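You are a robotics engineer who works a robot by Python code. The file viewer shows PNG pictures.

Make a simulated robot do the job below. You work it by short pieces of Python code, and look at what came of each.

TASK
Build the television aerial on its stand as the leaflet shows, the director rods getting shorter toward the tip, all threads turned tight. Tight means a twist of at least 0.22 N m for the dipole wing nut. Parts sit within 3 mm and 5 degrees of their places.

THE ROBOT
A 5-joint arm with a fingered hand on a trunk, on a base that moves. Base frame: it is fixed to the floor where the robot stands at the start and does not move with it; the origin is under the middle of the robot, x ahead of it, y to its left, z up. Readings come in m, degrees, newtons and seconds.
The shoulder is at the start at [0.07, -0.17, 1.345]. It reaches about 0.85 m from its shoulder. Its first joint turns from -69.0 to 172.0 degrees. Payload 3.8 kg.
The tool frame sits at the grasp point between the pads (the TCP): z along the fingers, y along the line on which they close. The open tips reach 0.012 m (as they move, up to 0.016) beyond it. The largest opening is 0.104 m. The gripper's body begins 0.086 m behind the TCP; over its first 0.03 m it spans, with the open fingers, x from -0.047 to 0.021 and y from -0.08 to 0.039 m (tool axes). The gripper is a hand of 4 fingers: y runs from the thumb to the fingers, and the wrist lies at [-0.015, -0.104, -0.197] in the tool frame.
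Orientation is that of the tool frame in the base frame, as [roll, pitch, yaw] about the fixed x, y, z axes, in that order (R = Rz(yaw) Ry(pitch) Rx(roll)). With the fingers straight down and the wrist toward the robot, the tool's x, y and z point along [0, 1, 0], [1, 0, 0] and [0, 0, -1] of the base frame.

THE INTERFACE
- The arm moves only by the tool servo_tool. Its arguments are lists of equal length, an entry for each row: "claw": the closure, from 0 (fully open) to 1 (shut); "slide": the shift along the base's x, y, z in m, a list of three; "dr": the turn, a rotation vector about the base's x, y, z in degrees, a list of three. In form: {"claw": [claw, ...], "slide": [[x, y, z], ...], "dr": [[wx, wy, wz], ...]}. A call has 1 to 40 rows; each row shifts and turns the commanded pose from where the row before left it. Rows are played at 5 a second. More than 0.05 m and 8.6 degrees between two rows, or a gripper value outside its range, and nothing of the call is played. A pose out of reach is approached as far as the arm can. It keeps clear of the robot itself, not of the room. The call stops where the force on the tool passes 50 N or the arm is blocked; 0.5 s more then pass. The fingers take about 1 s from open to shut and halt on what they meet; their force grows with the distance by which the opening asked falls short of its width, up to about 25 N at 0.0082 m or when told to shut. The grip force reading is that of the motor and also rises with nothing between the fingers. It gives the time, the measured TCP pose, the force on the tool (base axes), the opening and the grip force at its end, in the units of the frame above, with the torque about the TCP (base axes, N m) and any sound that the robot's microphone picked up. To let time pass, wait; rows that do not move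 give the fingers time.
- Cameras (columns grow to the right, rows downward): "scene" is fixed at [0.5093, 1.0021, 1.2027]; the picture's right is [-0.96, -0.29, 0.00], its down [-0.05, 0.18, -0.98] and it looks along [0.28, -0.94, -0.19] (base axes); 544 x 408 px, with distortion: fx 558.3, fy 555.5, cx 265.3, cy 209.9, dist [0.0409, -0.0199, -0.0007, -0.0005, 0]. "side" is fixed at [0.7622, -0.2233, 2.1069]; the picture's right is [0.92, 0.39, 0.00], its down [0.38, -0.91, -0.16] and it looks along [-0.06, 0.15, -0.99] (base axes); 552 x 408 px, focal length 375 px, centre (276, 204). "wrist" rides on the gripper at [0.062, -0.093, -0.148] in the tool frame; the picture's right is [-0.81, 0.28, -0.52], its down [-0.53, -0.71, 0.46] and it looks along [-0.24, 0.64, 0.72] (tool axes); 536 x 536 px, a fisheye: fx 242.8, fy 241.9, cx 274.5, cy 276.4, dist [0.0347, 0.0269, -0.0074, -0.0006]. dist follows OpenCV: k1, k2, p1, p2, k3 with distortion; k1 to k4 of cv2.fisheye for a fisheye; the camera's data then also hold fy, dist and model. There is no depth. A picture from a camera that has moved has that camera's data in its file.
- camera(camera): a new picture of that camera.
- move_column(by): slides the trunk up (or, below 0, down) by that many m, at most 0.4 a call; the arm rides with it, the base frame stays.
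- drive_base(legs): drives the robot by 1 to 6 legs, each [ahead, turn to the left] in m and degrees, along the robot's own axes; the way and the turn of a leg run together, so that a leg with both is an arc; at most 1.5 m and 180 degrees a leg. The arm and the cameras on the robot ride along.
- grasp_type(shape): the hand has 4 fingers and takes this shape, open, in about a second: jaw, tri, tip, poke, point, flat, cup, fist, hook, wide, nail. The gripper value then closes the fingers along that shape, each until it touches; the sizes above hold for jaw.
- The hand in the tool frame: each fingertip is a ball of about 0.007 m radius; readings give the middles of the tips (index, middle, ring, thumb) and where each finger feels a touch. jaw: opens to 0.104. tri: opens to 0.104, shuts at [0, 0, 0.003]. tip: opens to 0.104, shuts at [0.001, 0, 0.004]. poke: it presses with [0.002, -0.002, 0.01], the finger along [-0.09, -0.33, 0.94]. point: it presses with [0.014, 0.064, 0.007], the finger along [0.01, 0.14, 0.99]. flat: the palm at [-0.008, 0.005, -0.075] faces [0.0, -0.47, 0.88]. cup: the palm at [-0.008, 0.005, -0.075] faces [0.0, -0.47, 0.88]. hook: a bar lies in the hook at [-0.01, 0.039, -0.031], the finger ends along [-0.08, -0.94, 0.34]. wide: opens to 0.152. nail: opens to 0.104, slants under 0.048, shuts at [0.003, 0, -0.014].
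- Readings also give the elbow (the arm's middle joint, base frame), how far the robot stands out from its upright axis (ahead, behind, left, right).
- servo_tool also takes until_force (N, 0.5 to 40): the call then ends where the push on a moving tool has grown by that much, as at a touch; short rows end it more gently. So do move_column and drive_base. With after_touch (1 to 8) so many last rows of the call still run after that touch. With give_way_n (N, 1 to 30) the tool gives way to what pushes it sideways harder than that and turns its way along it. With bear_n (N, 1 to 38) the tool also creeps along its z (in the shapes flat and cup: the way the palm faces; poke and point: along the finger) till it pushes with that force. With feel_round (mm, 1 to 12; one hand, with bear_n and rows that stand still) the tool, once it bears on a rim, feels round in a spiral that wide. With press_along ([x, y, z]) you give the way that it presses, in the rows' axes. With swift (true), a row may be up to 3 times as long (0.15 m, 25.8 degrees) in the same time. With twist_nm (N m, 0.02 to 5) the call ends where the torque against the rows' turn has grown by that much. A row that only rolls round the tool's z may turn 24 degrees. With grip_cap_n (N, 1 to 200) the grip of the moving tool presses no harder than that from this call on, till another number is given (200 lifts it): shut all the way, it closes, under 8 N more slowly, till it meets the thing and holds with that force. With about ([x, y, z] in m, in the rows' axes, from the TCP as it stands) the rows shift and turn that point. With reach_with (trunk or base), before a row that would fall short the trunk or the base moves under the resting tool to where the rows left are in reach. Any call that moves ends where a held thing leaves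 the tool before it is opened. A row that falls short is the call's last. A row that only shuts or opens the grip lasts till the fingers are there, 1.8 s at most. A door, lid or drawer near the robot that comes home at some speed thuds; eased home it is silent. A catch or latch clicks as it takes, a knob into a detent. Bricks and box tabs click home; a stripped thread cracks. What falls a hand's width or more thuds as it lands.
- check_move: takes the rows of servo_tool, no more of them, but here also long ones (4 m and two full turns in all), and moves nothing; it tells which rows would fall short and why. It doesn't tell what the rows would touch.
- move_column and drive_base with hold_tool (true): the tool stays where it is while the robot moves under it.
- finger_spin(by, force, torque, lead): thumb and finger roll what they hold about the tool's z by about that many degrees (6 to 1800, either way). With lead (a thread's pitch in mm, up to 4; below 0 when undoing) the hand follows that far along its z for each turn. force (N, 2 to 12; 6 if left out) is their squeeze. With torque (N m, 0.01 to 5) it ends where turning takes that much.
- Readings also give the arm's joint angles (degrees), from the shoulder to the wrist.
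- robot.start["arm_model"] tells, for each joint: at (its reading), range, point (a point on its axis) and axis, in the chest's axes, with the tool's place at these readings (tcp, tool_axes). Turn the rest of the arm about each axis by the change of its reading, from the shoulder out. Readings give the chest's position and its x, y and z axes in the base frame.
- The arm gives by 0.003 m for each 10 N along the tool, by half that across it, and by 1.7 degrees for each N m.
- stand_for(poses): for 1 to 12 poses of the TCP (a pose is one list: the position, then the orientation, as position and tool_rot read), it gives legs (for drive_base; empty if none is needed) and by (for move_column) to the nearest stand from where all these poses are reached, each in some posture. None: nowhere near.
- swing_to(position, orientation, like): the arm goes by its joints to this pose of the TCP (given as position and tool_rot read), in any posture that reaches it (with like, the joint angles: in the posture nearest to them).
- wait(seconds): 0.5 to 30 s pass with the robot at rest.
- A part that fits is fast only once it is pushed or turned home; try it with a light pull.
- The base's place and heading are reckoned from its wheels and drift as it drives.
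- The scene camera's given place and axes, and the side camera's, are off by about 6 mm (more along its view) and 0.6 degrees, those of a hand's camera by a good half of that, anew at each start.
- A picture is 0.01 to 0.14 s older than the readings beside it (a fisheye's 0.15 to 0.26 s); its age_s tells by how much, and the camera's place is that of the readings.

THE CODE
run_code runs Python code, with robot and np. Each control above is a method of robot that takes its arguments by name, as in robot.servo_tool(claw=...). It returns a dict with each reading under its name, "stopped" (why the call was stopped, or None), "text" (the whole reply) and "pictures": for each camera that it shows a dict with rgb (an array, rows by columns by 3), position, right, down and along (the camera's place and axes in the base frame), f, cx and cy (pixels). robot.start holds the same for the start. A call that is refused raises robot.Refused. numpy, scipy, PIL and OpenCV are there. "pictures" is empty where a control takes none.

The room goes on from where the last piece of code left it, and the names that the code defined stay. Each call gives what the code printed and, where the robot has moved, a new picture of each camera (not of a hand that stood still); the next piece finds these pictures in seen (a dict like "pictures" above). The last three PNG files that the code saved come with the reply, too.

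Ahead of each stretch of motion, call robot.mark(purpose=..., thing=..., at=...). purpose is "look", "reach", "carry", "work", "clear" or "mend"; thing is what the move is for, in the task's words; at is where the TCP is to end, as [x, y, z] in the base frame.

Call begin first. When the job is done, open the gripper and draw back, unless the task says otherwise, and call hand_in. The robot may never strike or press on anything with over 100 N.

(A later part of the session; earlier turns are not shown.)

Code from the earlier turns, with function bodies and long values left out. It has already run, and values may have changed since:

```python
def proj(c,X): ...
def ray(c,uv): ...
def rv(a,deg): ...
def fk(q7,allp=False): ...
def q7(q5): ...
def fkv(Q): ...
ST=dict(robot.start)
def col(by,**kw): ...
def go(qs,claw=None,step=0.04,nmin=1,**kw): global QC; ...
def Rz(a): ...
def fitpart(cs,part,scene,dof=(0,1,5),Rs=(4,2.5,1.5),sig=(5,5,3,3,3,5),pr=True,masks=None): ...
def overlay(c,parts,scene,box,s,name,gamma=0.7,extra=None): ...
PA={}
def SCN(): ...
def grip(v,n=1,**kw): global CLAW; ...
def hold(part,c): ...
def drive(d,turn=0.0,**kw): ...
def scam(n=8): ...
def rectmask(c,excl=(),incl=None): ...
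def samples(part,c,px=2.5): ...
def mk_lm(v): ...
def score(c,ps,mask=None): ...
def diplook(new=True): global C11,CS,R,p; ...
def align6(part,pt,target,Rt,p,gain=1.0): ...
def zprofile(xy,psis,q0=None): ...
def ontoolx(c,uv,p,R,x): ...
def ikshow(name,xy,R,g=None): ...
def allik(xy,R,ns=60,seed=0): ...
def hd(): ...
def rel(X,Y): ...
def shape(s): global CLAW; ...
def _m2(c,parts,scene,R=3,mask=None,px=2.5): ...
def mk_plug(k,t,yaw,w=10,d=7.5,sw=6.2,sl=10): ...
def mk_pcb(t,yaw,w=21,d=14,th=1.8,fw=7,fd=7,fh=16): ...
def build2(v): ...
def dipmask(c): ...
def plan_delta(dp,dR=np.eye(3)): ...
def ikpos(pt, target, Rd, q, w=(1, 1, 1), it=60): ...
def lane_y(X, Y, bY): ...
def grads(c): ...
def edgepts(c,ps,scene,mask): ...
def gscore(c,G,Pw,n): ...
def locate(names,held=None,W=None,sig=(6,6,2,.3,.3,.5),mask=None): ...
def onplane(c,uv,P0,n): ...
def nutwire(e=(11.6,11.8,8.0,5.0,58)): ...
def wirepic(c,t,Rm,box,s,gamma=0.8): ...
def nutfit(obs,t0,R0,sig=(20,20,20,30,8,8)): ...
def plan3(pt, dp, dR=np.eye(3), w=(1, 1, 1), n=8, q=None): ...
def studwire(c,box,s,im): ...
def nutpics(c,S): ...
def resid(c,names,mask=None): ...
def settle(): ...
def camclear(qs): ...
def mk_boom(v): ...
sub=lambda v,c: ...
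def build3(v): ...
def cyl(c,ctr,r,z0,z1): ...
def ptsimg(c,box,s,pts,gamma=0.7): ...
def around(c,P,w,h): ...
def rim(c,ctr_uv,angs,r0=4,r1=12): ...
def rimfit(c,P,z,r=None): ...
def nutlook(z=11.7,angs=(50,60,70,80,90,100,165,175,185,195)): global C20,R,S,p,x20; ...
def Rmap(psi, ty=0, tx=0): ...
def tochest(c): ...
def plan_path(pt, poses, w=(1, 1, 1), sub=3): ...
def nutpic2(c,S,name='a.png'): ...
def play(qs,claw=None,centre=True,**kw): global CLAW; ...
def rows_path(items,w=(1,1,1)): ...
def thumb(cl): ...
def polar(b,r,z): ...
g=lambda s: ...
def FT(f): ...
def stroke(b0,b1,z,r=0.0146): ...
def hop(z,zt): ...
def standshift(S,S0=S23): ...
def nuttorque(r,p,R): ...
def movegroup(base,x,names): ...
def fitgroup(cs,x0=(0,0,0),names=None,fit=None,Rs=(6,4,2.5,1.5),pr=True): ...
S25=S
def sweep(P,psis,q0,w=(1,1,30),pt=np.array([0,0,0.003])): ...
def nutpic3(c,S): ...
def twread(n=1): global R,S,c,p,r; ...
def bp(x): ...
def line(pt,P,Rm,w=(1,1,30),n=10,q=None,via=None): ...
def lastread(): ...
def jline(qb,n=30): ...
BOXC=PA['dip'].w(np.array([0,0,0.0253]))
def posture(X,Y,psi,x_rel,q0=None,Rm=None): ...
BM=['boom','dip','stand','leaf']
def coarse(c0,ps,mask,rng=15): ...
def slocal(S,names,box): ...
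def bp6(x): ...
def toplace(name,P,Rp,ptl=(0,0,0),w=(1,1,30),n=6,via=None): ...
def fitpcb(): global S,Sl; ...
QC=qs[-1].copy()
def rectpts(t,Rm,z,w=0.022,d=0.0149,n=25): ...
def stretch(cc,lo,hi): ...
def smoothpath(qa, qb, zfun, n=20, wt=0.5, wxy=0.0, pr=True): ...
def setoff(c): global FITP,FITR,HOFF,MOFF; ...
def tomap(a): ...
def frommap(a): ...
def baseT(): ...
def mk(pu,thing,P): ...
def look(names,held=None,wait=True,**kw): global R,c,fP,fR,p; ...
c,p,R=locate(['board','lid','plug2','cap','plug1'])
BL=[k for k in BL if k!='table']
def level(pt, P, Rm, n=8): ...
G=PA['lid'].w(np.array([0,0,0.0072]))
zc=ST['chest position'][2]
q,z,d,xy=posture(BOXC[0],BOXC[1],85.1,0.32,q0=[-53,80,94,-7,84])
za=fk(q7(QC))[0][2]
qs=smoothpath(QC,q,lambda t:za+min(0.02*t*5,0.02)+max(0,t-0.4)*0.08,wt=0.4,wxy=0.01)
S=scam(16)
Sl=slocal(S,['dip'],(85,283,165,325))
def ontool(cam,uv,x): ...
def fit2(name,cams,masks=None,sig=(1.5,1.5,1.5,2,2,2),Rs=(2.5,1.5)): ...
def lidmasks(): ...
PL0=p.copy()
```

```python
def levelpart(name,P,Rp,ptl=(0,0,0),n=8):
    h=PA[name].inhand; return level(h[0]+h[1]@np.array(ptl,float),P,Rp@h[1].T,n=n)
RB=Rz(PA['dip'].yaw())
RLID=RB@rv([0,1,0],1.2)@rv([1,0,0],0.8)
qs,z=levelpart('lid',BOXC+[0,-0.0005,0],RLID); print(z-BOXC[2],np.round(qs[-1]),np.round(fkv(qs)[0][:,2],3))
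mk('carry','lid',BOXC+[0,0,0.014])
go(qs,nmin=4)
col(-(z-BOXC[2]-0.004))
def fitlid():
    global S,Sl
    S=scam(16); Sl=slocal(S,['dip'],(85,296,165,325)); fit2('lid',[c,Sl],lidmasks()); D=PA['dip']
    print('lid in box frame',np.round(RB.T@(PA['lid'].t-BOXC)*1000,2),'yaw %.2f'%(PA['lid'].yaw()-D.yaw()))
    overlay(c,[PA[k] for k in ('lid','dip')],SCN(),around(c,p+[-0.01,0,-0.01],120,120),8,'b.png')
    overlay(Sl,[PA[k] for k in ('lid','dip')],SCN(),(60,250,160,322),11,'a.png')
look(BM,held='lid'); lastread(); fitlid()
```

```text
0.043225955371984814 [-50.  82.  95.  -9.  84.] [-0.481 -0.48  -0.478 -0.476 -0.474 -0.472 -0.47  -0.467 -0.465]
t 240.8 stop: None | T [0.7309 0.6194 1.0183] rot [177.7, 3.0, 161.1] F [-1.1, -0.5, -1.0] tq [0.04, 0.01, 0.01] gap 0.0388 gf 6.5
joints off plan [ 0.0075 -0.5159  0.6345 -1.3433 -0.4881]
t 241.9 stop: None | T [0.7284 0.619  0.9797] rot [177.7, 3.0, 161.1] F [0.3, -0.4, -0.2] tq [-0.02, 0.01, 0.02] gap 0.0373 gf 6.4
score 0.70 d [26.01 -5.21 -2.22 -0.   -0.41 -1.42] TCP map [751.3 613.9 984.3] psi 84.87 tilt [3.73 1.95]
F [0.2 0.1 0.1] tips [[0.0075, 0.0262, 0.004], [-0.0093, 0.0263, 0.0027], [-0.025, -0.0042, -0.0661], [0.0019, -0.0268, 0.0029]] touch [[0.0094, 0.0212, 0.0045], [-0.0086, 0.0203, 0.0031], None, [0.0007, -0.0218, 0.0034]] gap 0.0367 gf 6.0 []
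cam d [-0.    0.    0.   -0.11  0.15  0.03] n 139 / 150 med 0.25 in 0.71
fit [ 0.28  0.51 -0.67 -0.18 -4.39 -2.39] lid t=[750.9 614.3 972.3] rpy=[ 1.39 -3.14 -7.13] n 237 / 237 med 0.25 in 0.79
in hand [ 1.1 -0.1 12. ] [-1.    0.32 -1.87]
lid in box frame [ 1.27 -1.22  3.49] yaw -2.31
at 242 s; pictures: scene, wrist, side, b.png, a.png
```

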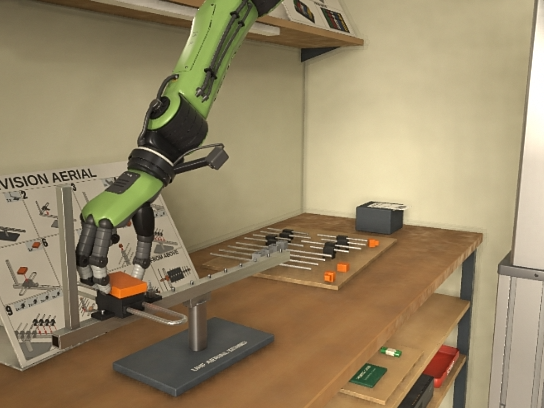

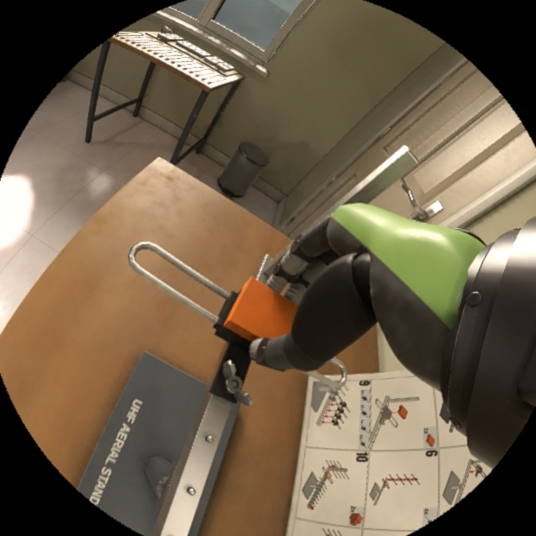

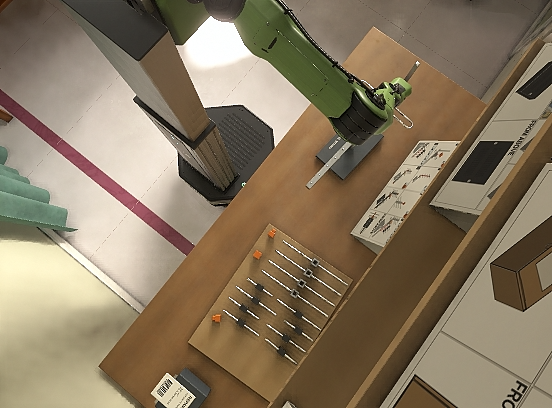

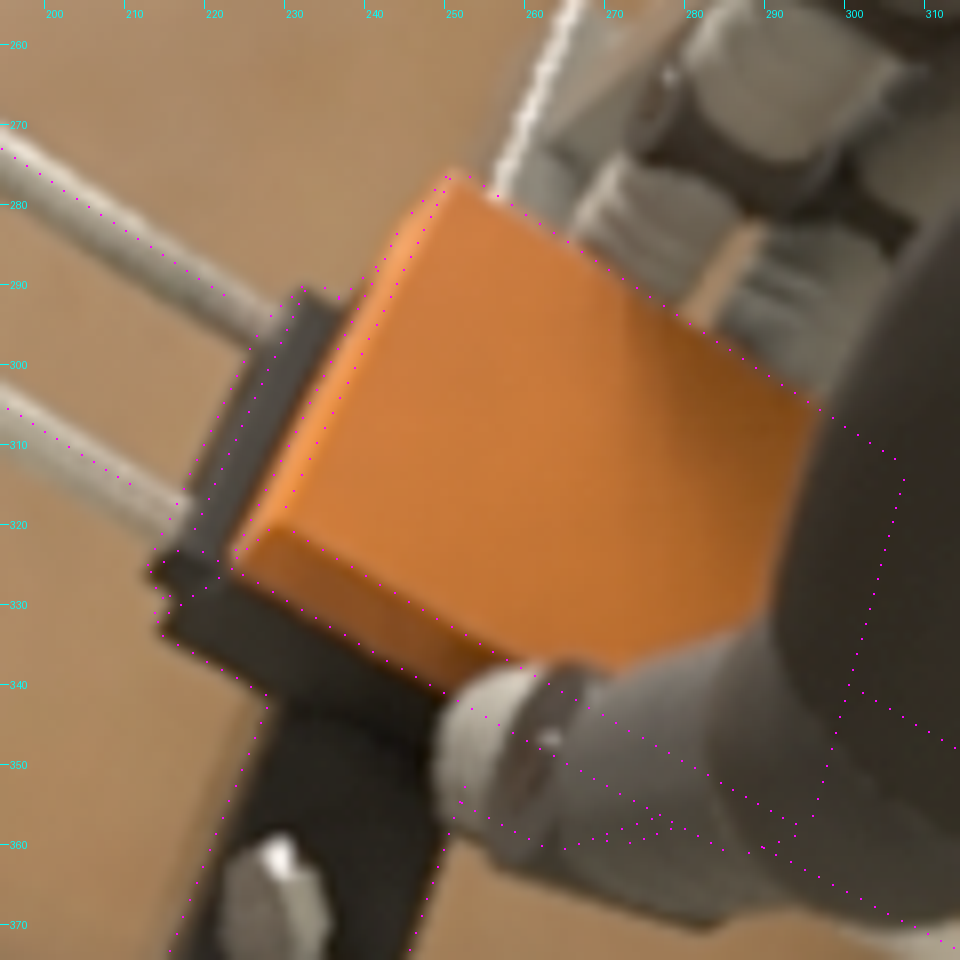

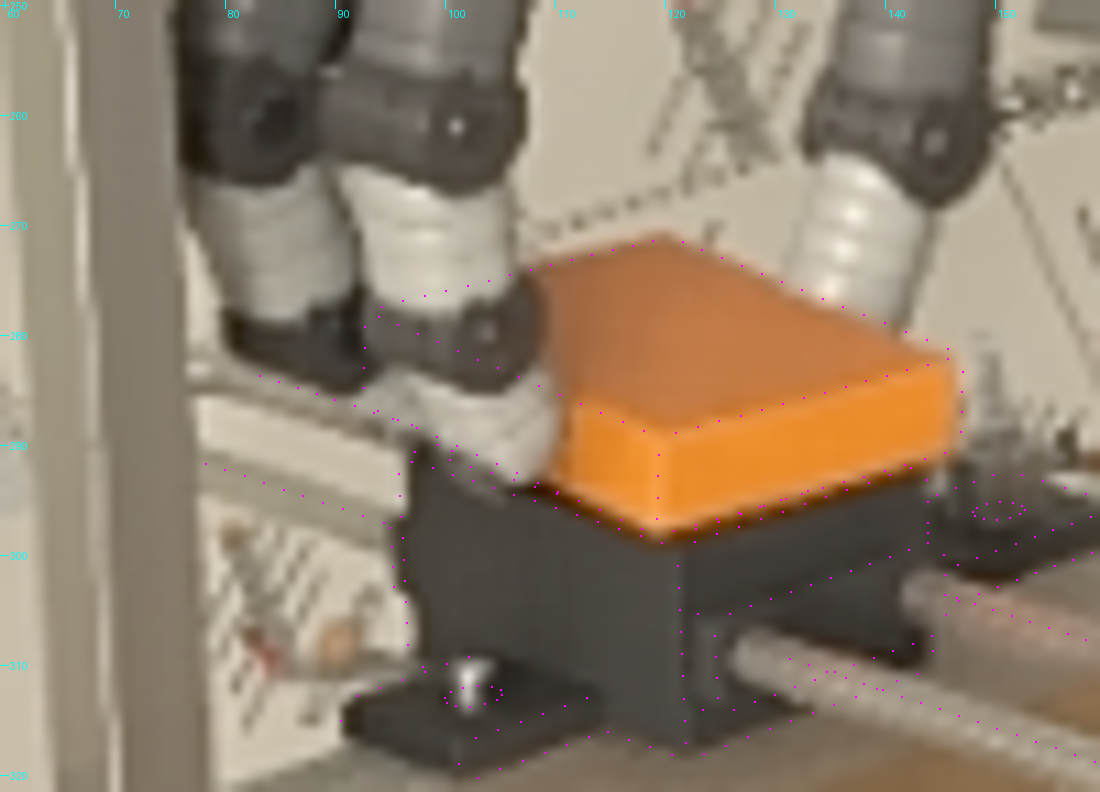

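```python
Lp=PA['lid']; tgt=Lp.t+RB@np.array([-0.0016,0.0009,0])
qs,z=levelpart('lid',tgt,Rz(2.2)@Lp.R,n=2); print(z-BOXC[2])
mk('carry','lid',BOXC+[0,0,0.002])
r=play(qs); QC=qs[-1].copy()
look(BM,held='lid'); fitlid()
```

```text
0.004539862905989289
t 243.1 stop: None | T [0.7285 0.6211 0.9808] rot [177.7, 3.0, 163.5] F [0.0, -0.1, 0.1] tq [-0.01, -0.01, 0.03] gap 0.0363 gf 5.9
score 0.71 d [26.97 -4.18 -0.93  0.02 -0.47 -1.26] TCP map [749.4 615.3 985.8] psi 87.21 tilt [3.56 2.09]
cam d [-0.    0.    0.   -0.13  0.18  0.05] n 139 / 148 med 0.25 in 0.73
fit [ 0.5  -0.1  -0.14  0.34 -0.09  1.29] lid t=[749.5 615.6 973.6] rpy=[ 1.72 -3.13 -3.52] n 234 / 234 med 0.20 in 0.83
in hand [ 0.6 -0.2 12.1] [-0.58  0.3  -0.6 ]
lid in box frame [-0.29 -0.1   4.83] yaw 1.29
at 244 s; pictures: scene, wrist, side, b.png, a.png
```

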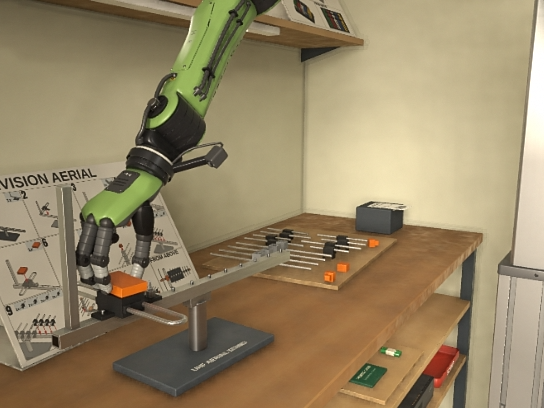

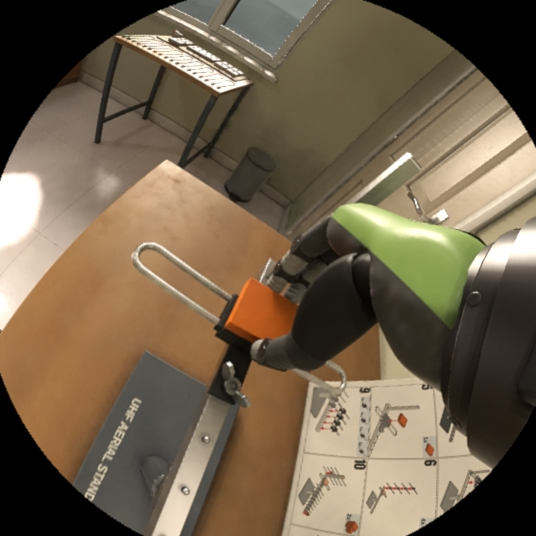

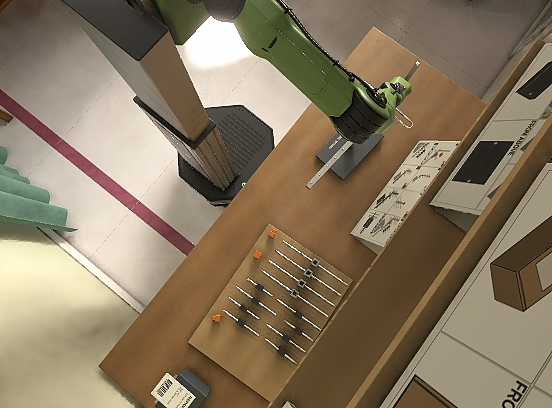

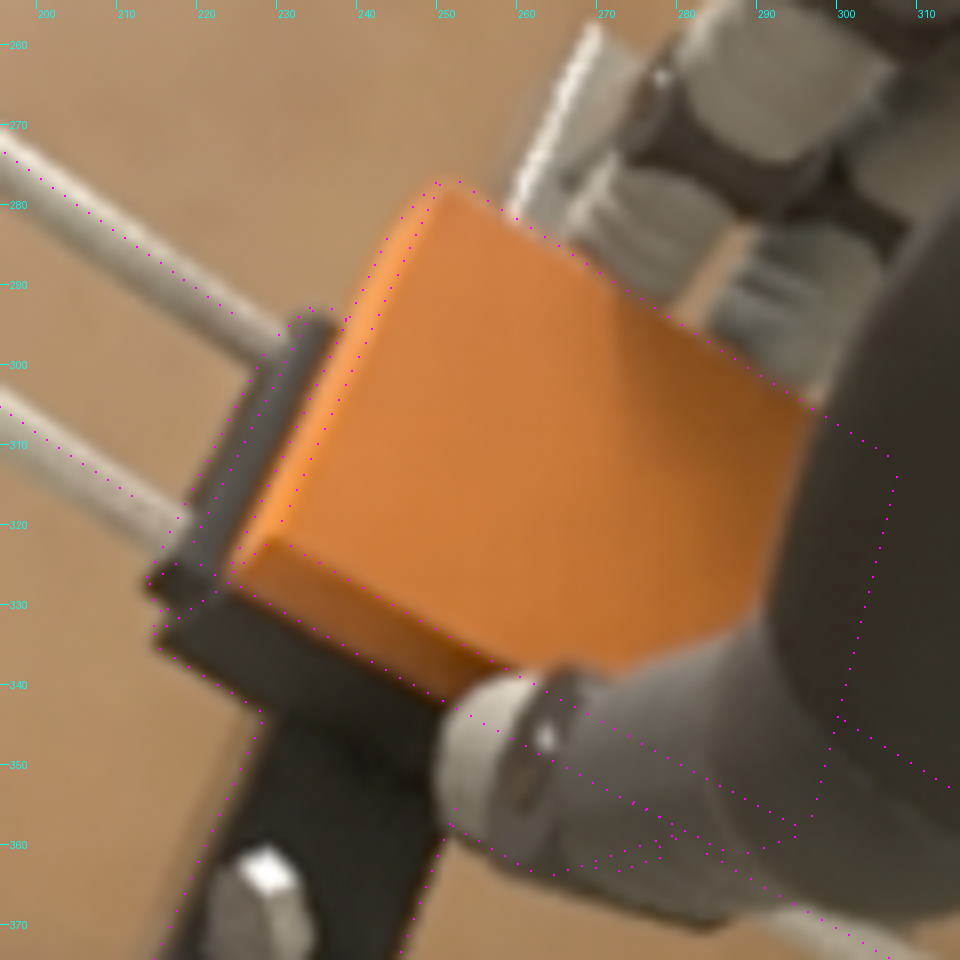

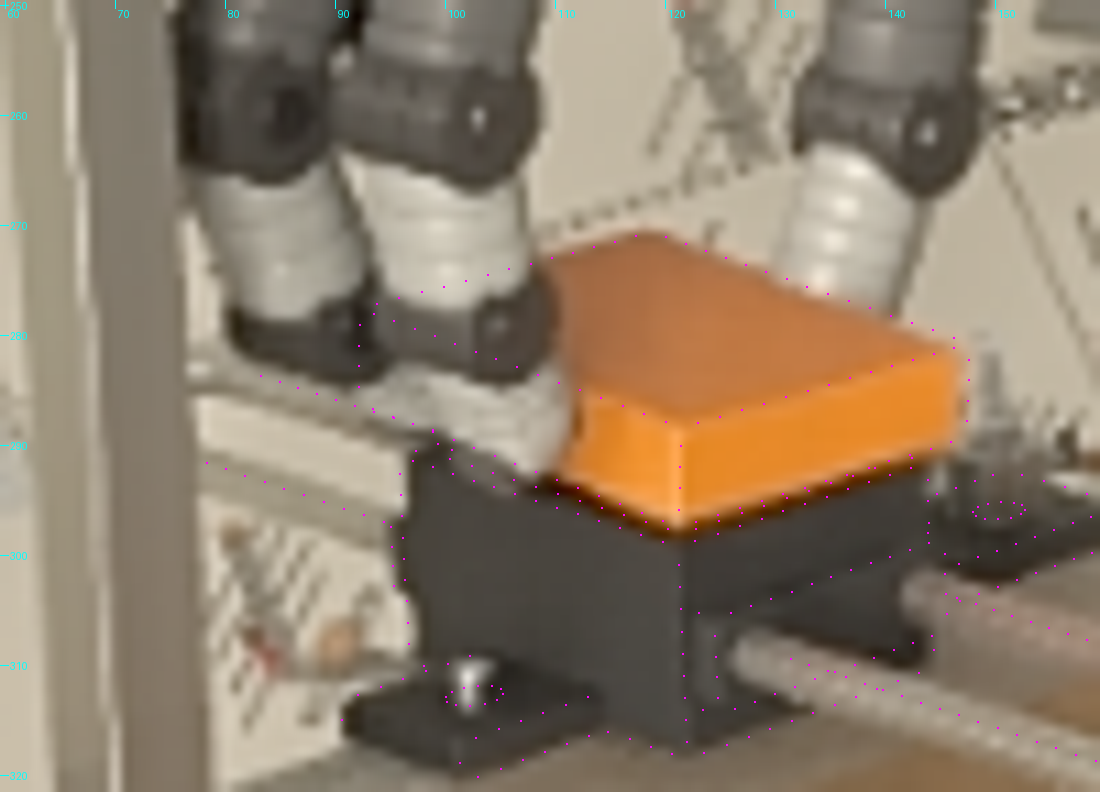

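```python
r=col(-0.0145,until_force=3)
look(BM,held='lid'); lastread(); fitlid()
```

```text
t 244.9 stop: the force on the tool changed by as much as was asked; the commanded pose is now the measured one | T [0.7283 0.62   0.9739] rot [177.7, 3.0, 163.4] F [1.2, -0.2, -1.5] tq [-0.02, 0.0, 0.01] gap 0.0365 gf 6.0
score 0.71 d [26.85 -6.13 -0.69 -0.1  -0.42 -1.38] TCP map [750.2 614.8 978.5] psi 87.10 tilt [3.54 2.02]
F [ 1.4 -0.3 -0.6] tips [[0.0087, 0.0257, 0.0034], [-0.009, 0.0258, 0.0041], [-0.025, -0.0042, -0.0661], [0.0005, -0.0268, 0.0039]] touch [[0.0084, 0.0208, 0.0035], [-0.0095, 0.0201, 0.0042], None, [-0.0002, -0.0211, 0.0022]] gap 0.0365 gf 5.7 []
cam d [-0.    0.    0.   -0.11  0.14  0.03] n 127 / 136 med 0.25 in 0.76
fit [-0.82  0.23  0.46  0.11  6.34 -0.57] lid t=[749.5 615.3 966.8] rpy=[ 1.34  3.22 -4.2 ] n 168 / 230 med 0.15 in 0.79
in hand [ 1.4  0.  11.6] [-0.95  6.6  -1.43]
lid in box frame [-0.27 -0.38 -2.03] yaw 0.62
at 245 s; pictures: scene, wrist, side, b.png, a.png
```

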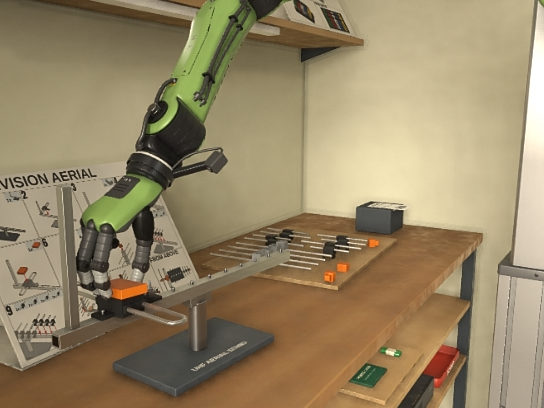

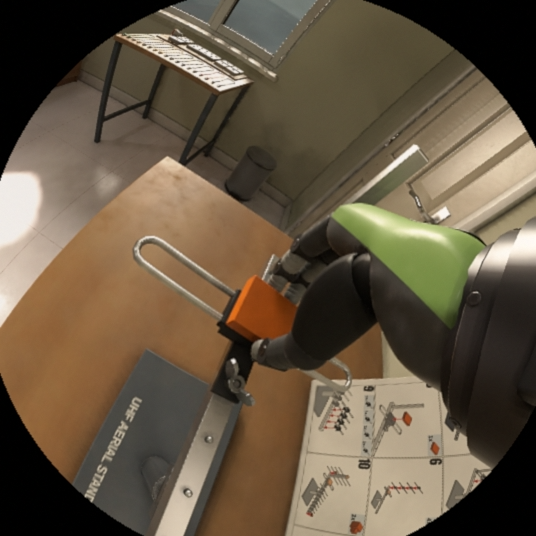

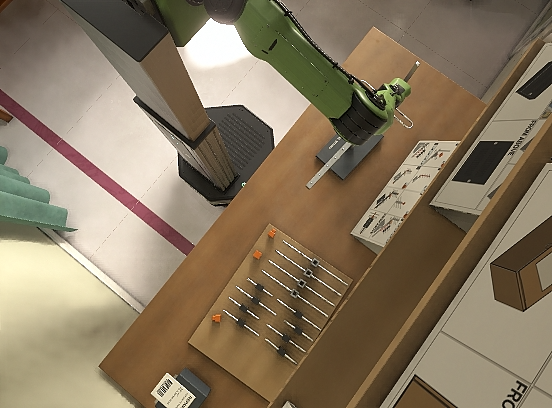

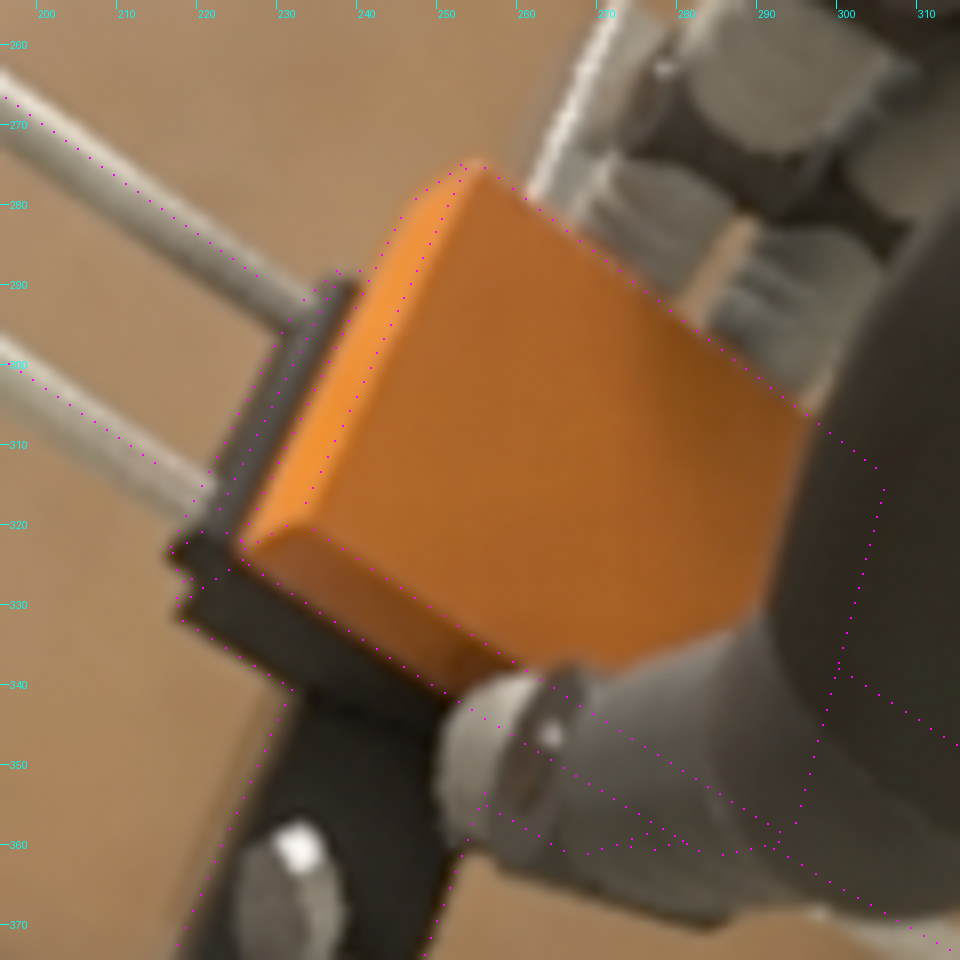

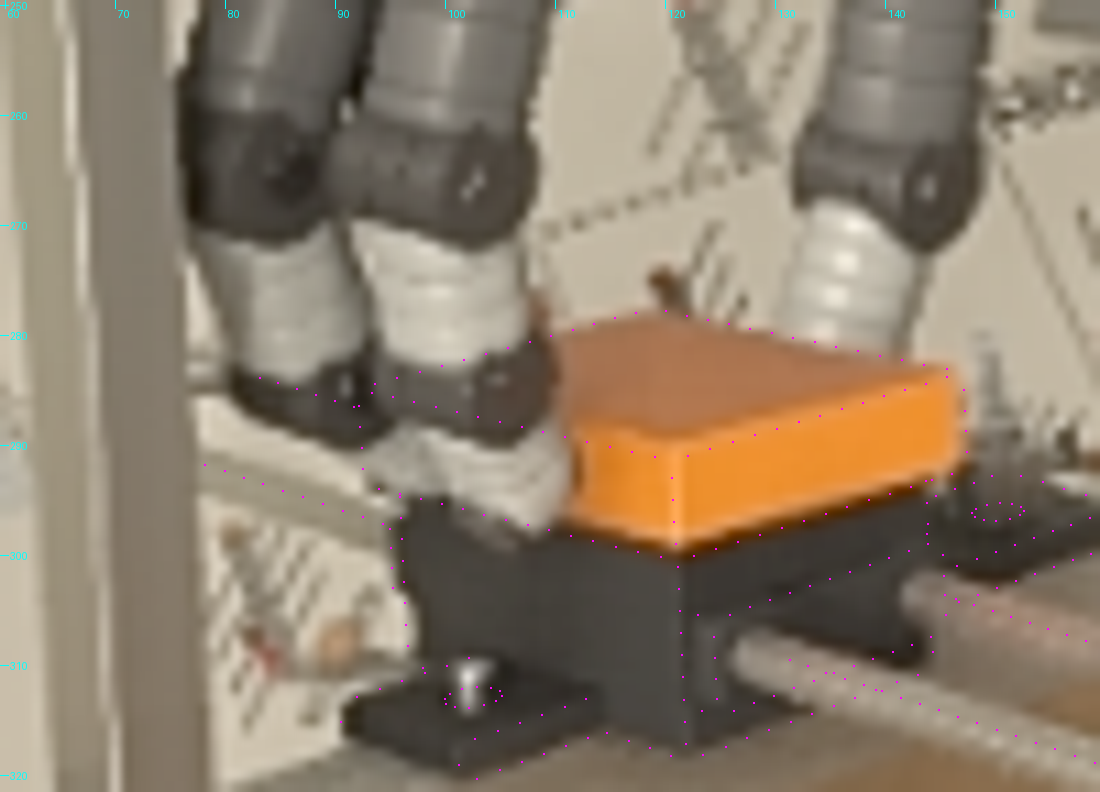

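```python
Lp=PA['lid']; tgt=Lp.t+RB@np.array([0.0002,0.0008,0])
qs,z=levelpart('lid',tgt,Rz(-1.5)@Lp.R,n=3); print(z-Lp.t[2])
mk('carry','lid',BOXC+[0,0,0.002])
r=play(qs); QC=qs[-1].copy(); lastread()
r=col(-0.008,until_force=4)
look(BM,held='lid'); lastread(); fitlid()
```

```text
0.0004529132716961648
t 246.4 stop: None | T [0.7285 0.6202 0.9737] rot [177.7, 2.8, 161.8] F [-0.3, 0.2, -0.5] tq [0.01, 0.04, 0.01] gap 0.0365 gf 5.7
F [-0.3  0.1 -0.5] tips [[0.0087, 0.0257, 0.0034], [-0.009, 0.0258, 0.0041], [-0.025, -0.0042, -0.0661], [0.0005, -0.0268, 0.0039]] touch [[0.009, 0.0208, 0.0033], [-0.0093, 0.0212, 0.0036], None, [0.0, -0.0211, 0.0028]] gap 0.0365 gf 5.7 []
t 247.6 stop: the force on the tool changed by as much as was asked; the commanded pose is now the measured one | T [0.7276 0.62   0.9682] rot [177.8, 2.8, 161.8] F [-0.2, -0.4, 0.1] tq [-0.03, 0.02, -0.02] gap 0.0368 gf 5.5
score 0.72 d [27.1  -5.84 -1.73 -0.08 -0.43 -1.42] TCP map [749.7 615.  974.1] psi 85.60 tilt [3.56 1.9 ]
F [0.1 0.1 0.7] tips [[0.0087, 0.0257, 0.0034], [-0.009, 0.0258, 0.0041], [-0.025, -0.0042, -0.0661], [0.0005, -0.0268, 0.0039]] touch [[0.0082, 0.0212, 0.0038], [-0.0088, 0.0213, 0.0036], None, [0.0, -0.0213, 0.0025]] gap 0.0368 gf 5.8 []
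cam d [-0.    0.    0.   -0.09  0.14  0.02] n 125 / 133 med 0.27 in 0.67
fit [ 0.41 -0.01  0.83 -0.88 -0.93  1.26] lid t=[749.4 615.5 963.2] rpy=[ 0.51  2.24 -4.47] n 227 / 230 med 0.28 in 0.79
in hand [ 1.   0.1 10.8] [-1.67  5.64 -0.16]
lid in box frame [-0.42 -0.17 -5.6 ] yaw 0.34
at 248 s; pictures: scene, wrist, side, b.png, a.png
```

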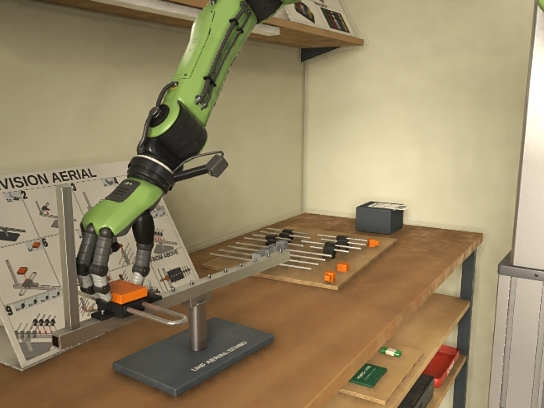

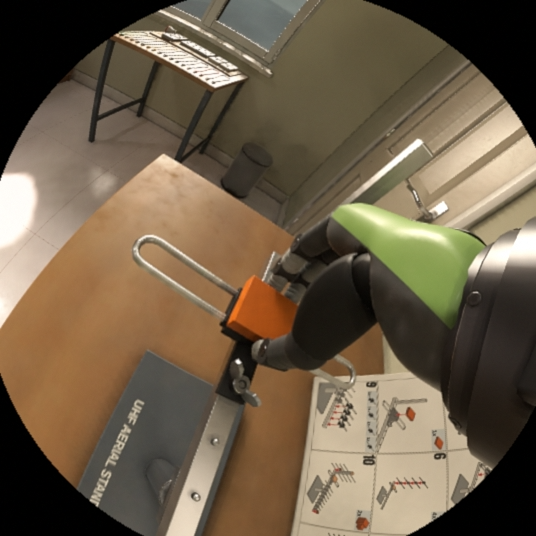

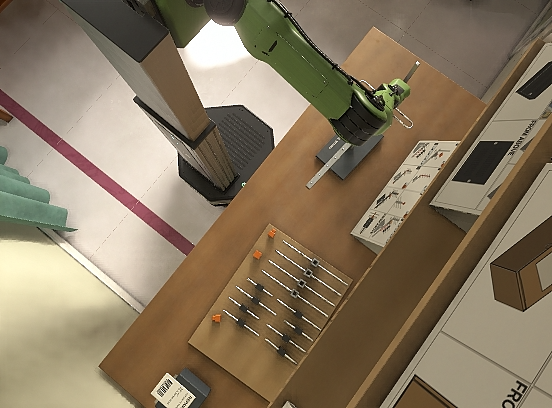

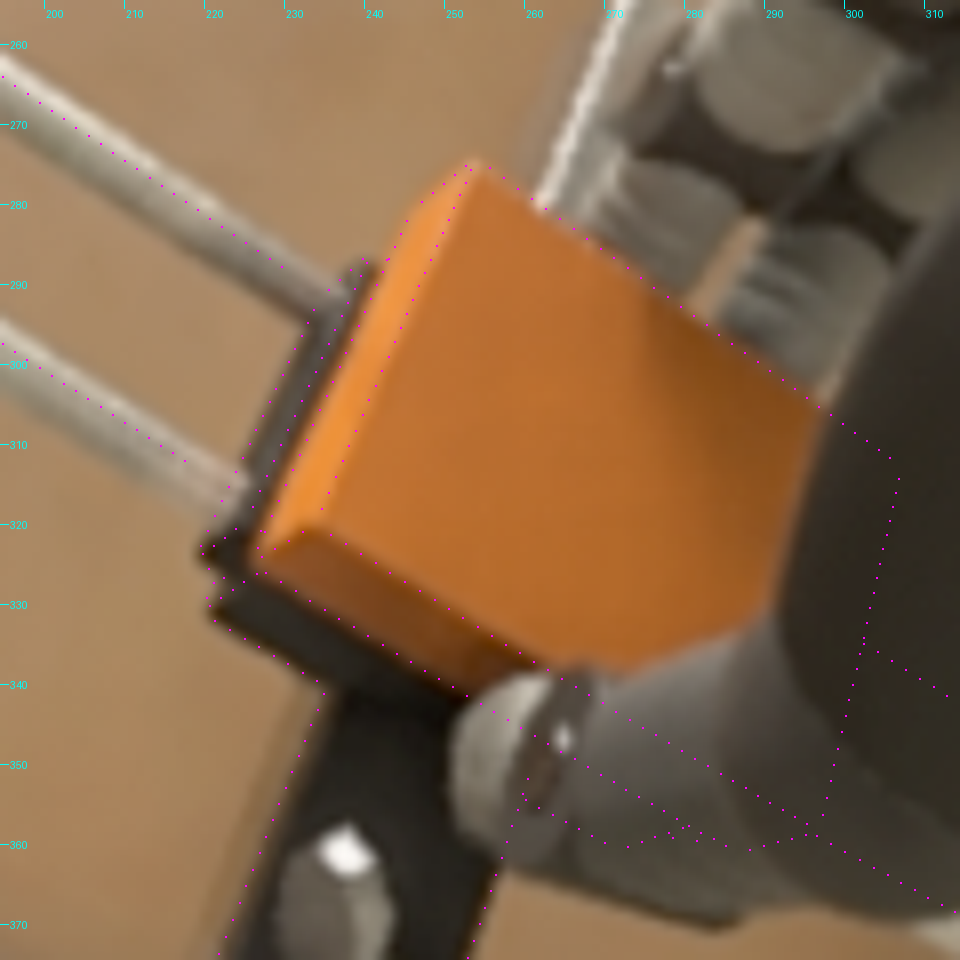

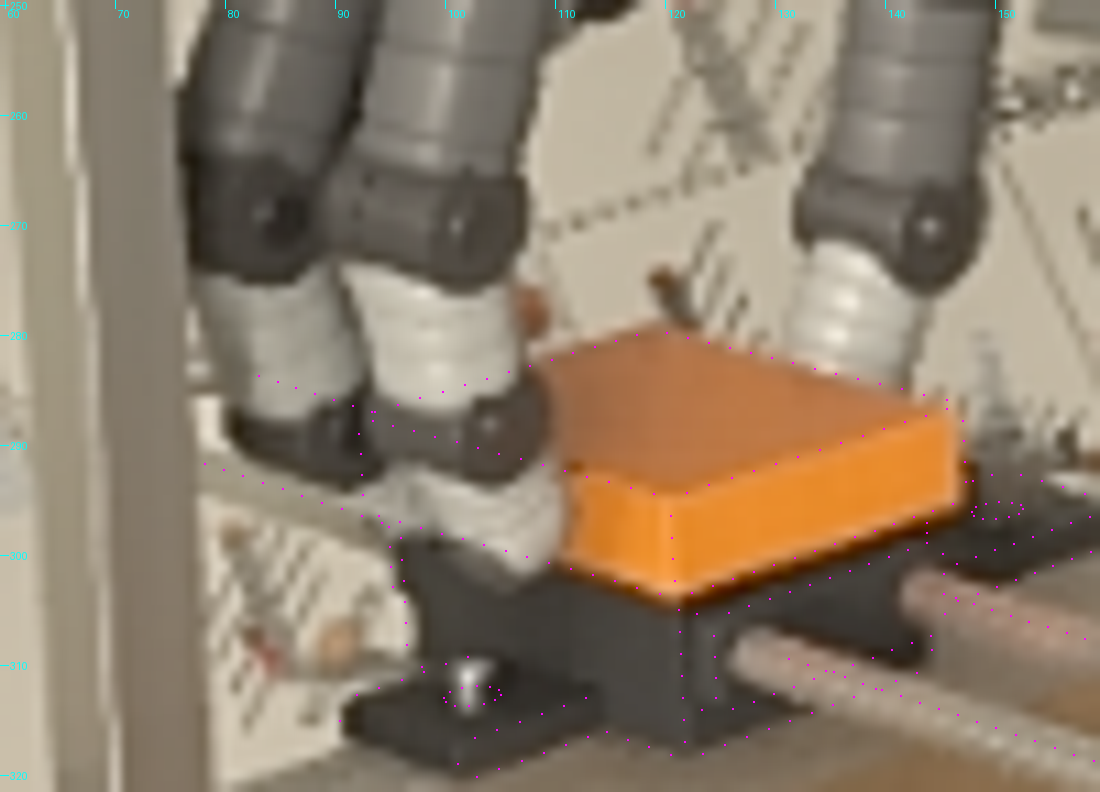

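```python
mk('work','lid',BOXC+[0,0,0.002])
grip(0.72,1,grip_cap_n=12)
r=col(-0.005,until_force=10); print(r['text'][-300:])
look(BM,held='lid'); lastread(); fitlid()
```

```text
t 248.8 stop: None | T [0.7276 0.6199 0.9683] rot [177.8, 2.8, 161.8] F [0.0, -0.5, -0.4] tq [0.01, -0.01, -0.01] gap 0.037 gf 12.1
tips [[0.0087, 0.0257, 0.0034], [-0.008, 0.0255, 0.0024], [-0.0252, -0.0037, -0.065], [-0.0004, -0.0262, 0.0025]] touch [[0.0092, 0.0213, 0.0035], [-0.0079, 0.0214, 0.0031], None, [0.0001, -0.0218, 0.0027]]
t 249.9 stop: the force on the tool changed by as much as was asked; the commanded pose is now the measured one | T [0.7286 0.6208 0.967 ] rot [177.8, 2.9, 161.8] F [-0.9, -2.9, 4.6] tq [-0.07, 0.03, 0.0] gap 0.0378 gf 12.5
.286, 0.1933, 75.6]
stands out: [0.409, 0.272, 0.309, 0.579]
chest position: [0.2838, 0.1975, 1.4312]
chest axes: [[0.2452, 0.9695, 0.0006], [-0.9695, 0.2452, -0.0001], [-0.0002, -0.0005, 1.0]]
stopped: the force on the tool changed by as much as was asked; the commanded pose is now the measured one
score 0.72 d [27.28 -5.49 -0.91 -0.   -0.48 -1.41] TCP map [750.  616.1 972. ] psi 85.72 tilt [3.57 1.84]
F [-0.3 -2.4  3.6] tips [[0.0072, 0.0257, 0.0027], [-0.0085, 0.0252, 0.0033], [-0.0252, -0.0037, -0.065], [0.0003, -0.0267, 0.0028]] touch [[0.0084, 0.0194, 0.0023], [-0.0082, 0.0197, 0.0023], None, [-0.0002, -0.0217, 0.0018]] gap 0.0378 gf 12.0 []
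cam d [-0.    0.    0.   -0.04  0.1  -0.01] n 119 / 129 med 0.26 in 0.66
fit [-0.35 -0.79  1.8  -1.09 -0.3  -0.32] lid t=[749.3 615.8 963. ] rpy=[-0.62  1.84 -4.72] n 232 / 232 med 0.27 in 0.74
in hand [ 1.2 -0.6  9. ] [-2.76  5.24 -0.51]
lid in box frame [-0.49  0.09 -5.86] yaw 0.10
at 250 s; pictures: scene, wrist, side, b.png, a.png
```

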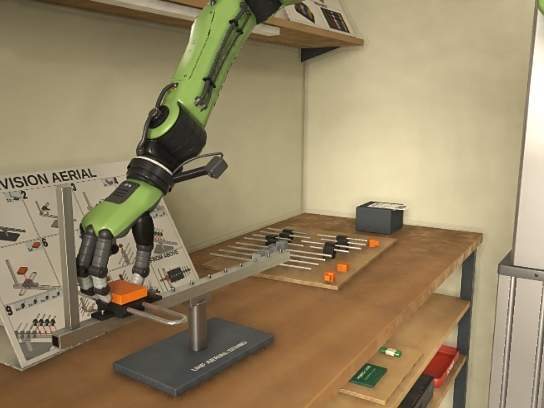

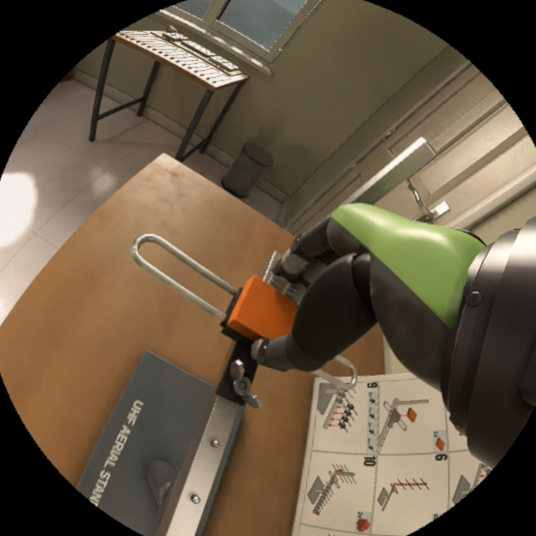

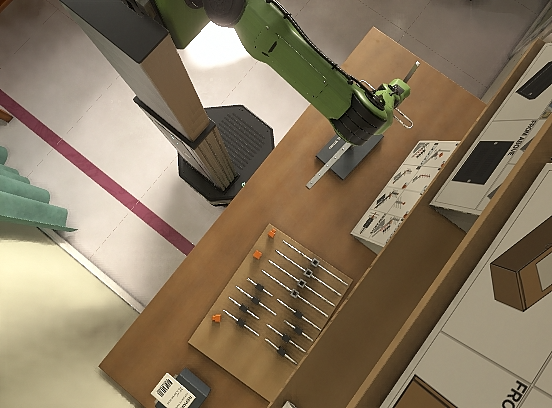

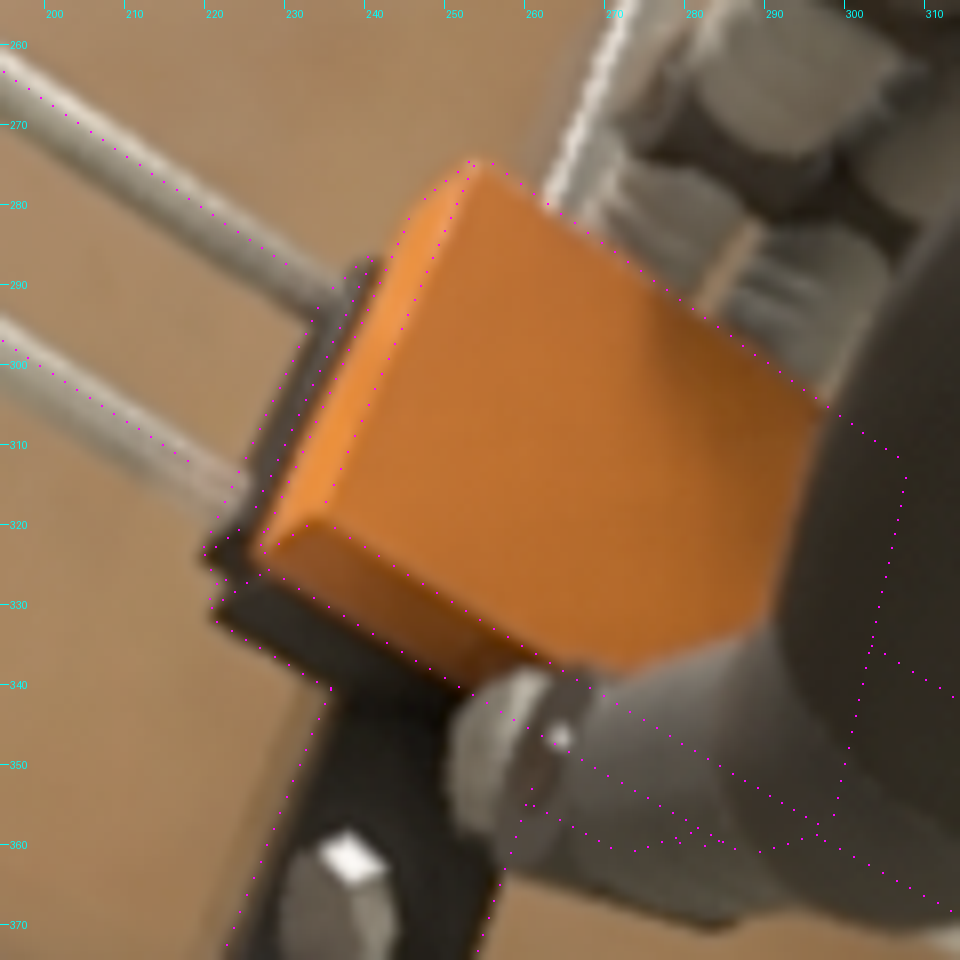

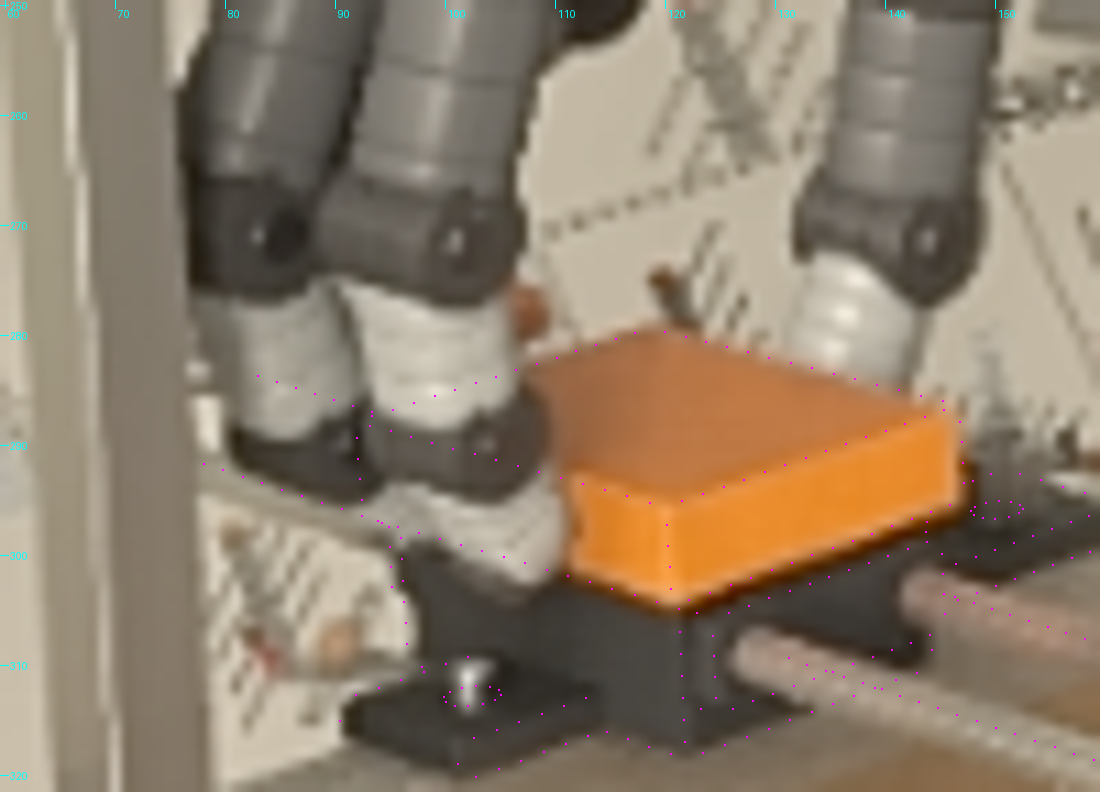

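```python
Z0=PA['lid'].t[2]; SA=S
r=col(0.0035,until_force=7.5); lastread()
look(BM,held='lid'); lastread(); PA['lid'].t[2]=(PA['lid'].t[2]+Z0)/2; fitlid(); standshift(S,S25)
```

```text
t 251.1 stop: None | T [0.7282 0.6215 0.9691] rot [178.0, 2.9, 161.8] F [0.3, -2.3, -0.8] tq [0.0, -0.02, 0.01] gap 0.0376 gf 11.9
F [ 0.9 -2.1 -0.8] tips [[0.0072, 0.0257, 0.0027], [-0.0085, 0.0252, 0.0033], [-0.0252, -0.0037, -0.065], [0.0003, -0.0267, 0.0028]] touch [[0.0078, 0.02, 0.0029], [-0.0073, 0.02, 0.0027], None, [-0.0008, -0.0214, 0.0038]] gap 0.0376 gf 11.9 []
score 0.72 d [26.45 -4.64 -1.53 -0.09 -0.47 -1.35] TCP map [749.8 616.1 973.4] psi 85.63 tilt [3.54 1.81]
F [-0.2 -2.6 -1. ] tips [[0.0072, 0.0257, 0.0027], [-0.0085, 0.0252, 0.0033], [-0.0252, -0.0037, -0.065], [0.0003, -0.0267, 0.0028]] touch [[0.0082, 0.0201, 0.0029], [-0.0082, 0.0201, 0.0029], None, [-0.0001, -0.022, 0.0028]] gap 0.0376 gf 11.9 []
cam d [-0.    0.    0.   -0.05  0.12  0.01] n 124 / 134 med 0.28 in 0.68
fit [ 0.02 -0.09 -0.21  0.79 -0.03  0.01] lid t=[749.2 615.7 963.4] rpy=[ 0.14  1.9  -4.77] n 230 / 231 med 0.24 in 0.78
in hand [ 1.2 -0.8  9.9] [-1.97  5.28 -0.47]
lid in box frame [-0.58  0.02 -5.39] yaw 0.05
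shift px (post top, stand plate, boom tip, box) [[-0.22, -0.26], [-0.02, 0.02], [-0.04, 0.0], [0.14, 0.03]]
at 252 s; pictures: scene, wrist, side, b.png, a.png
```

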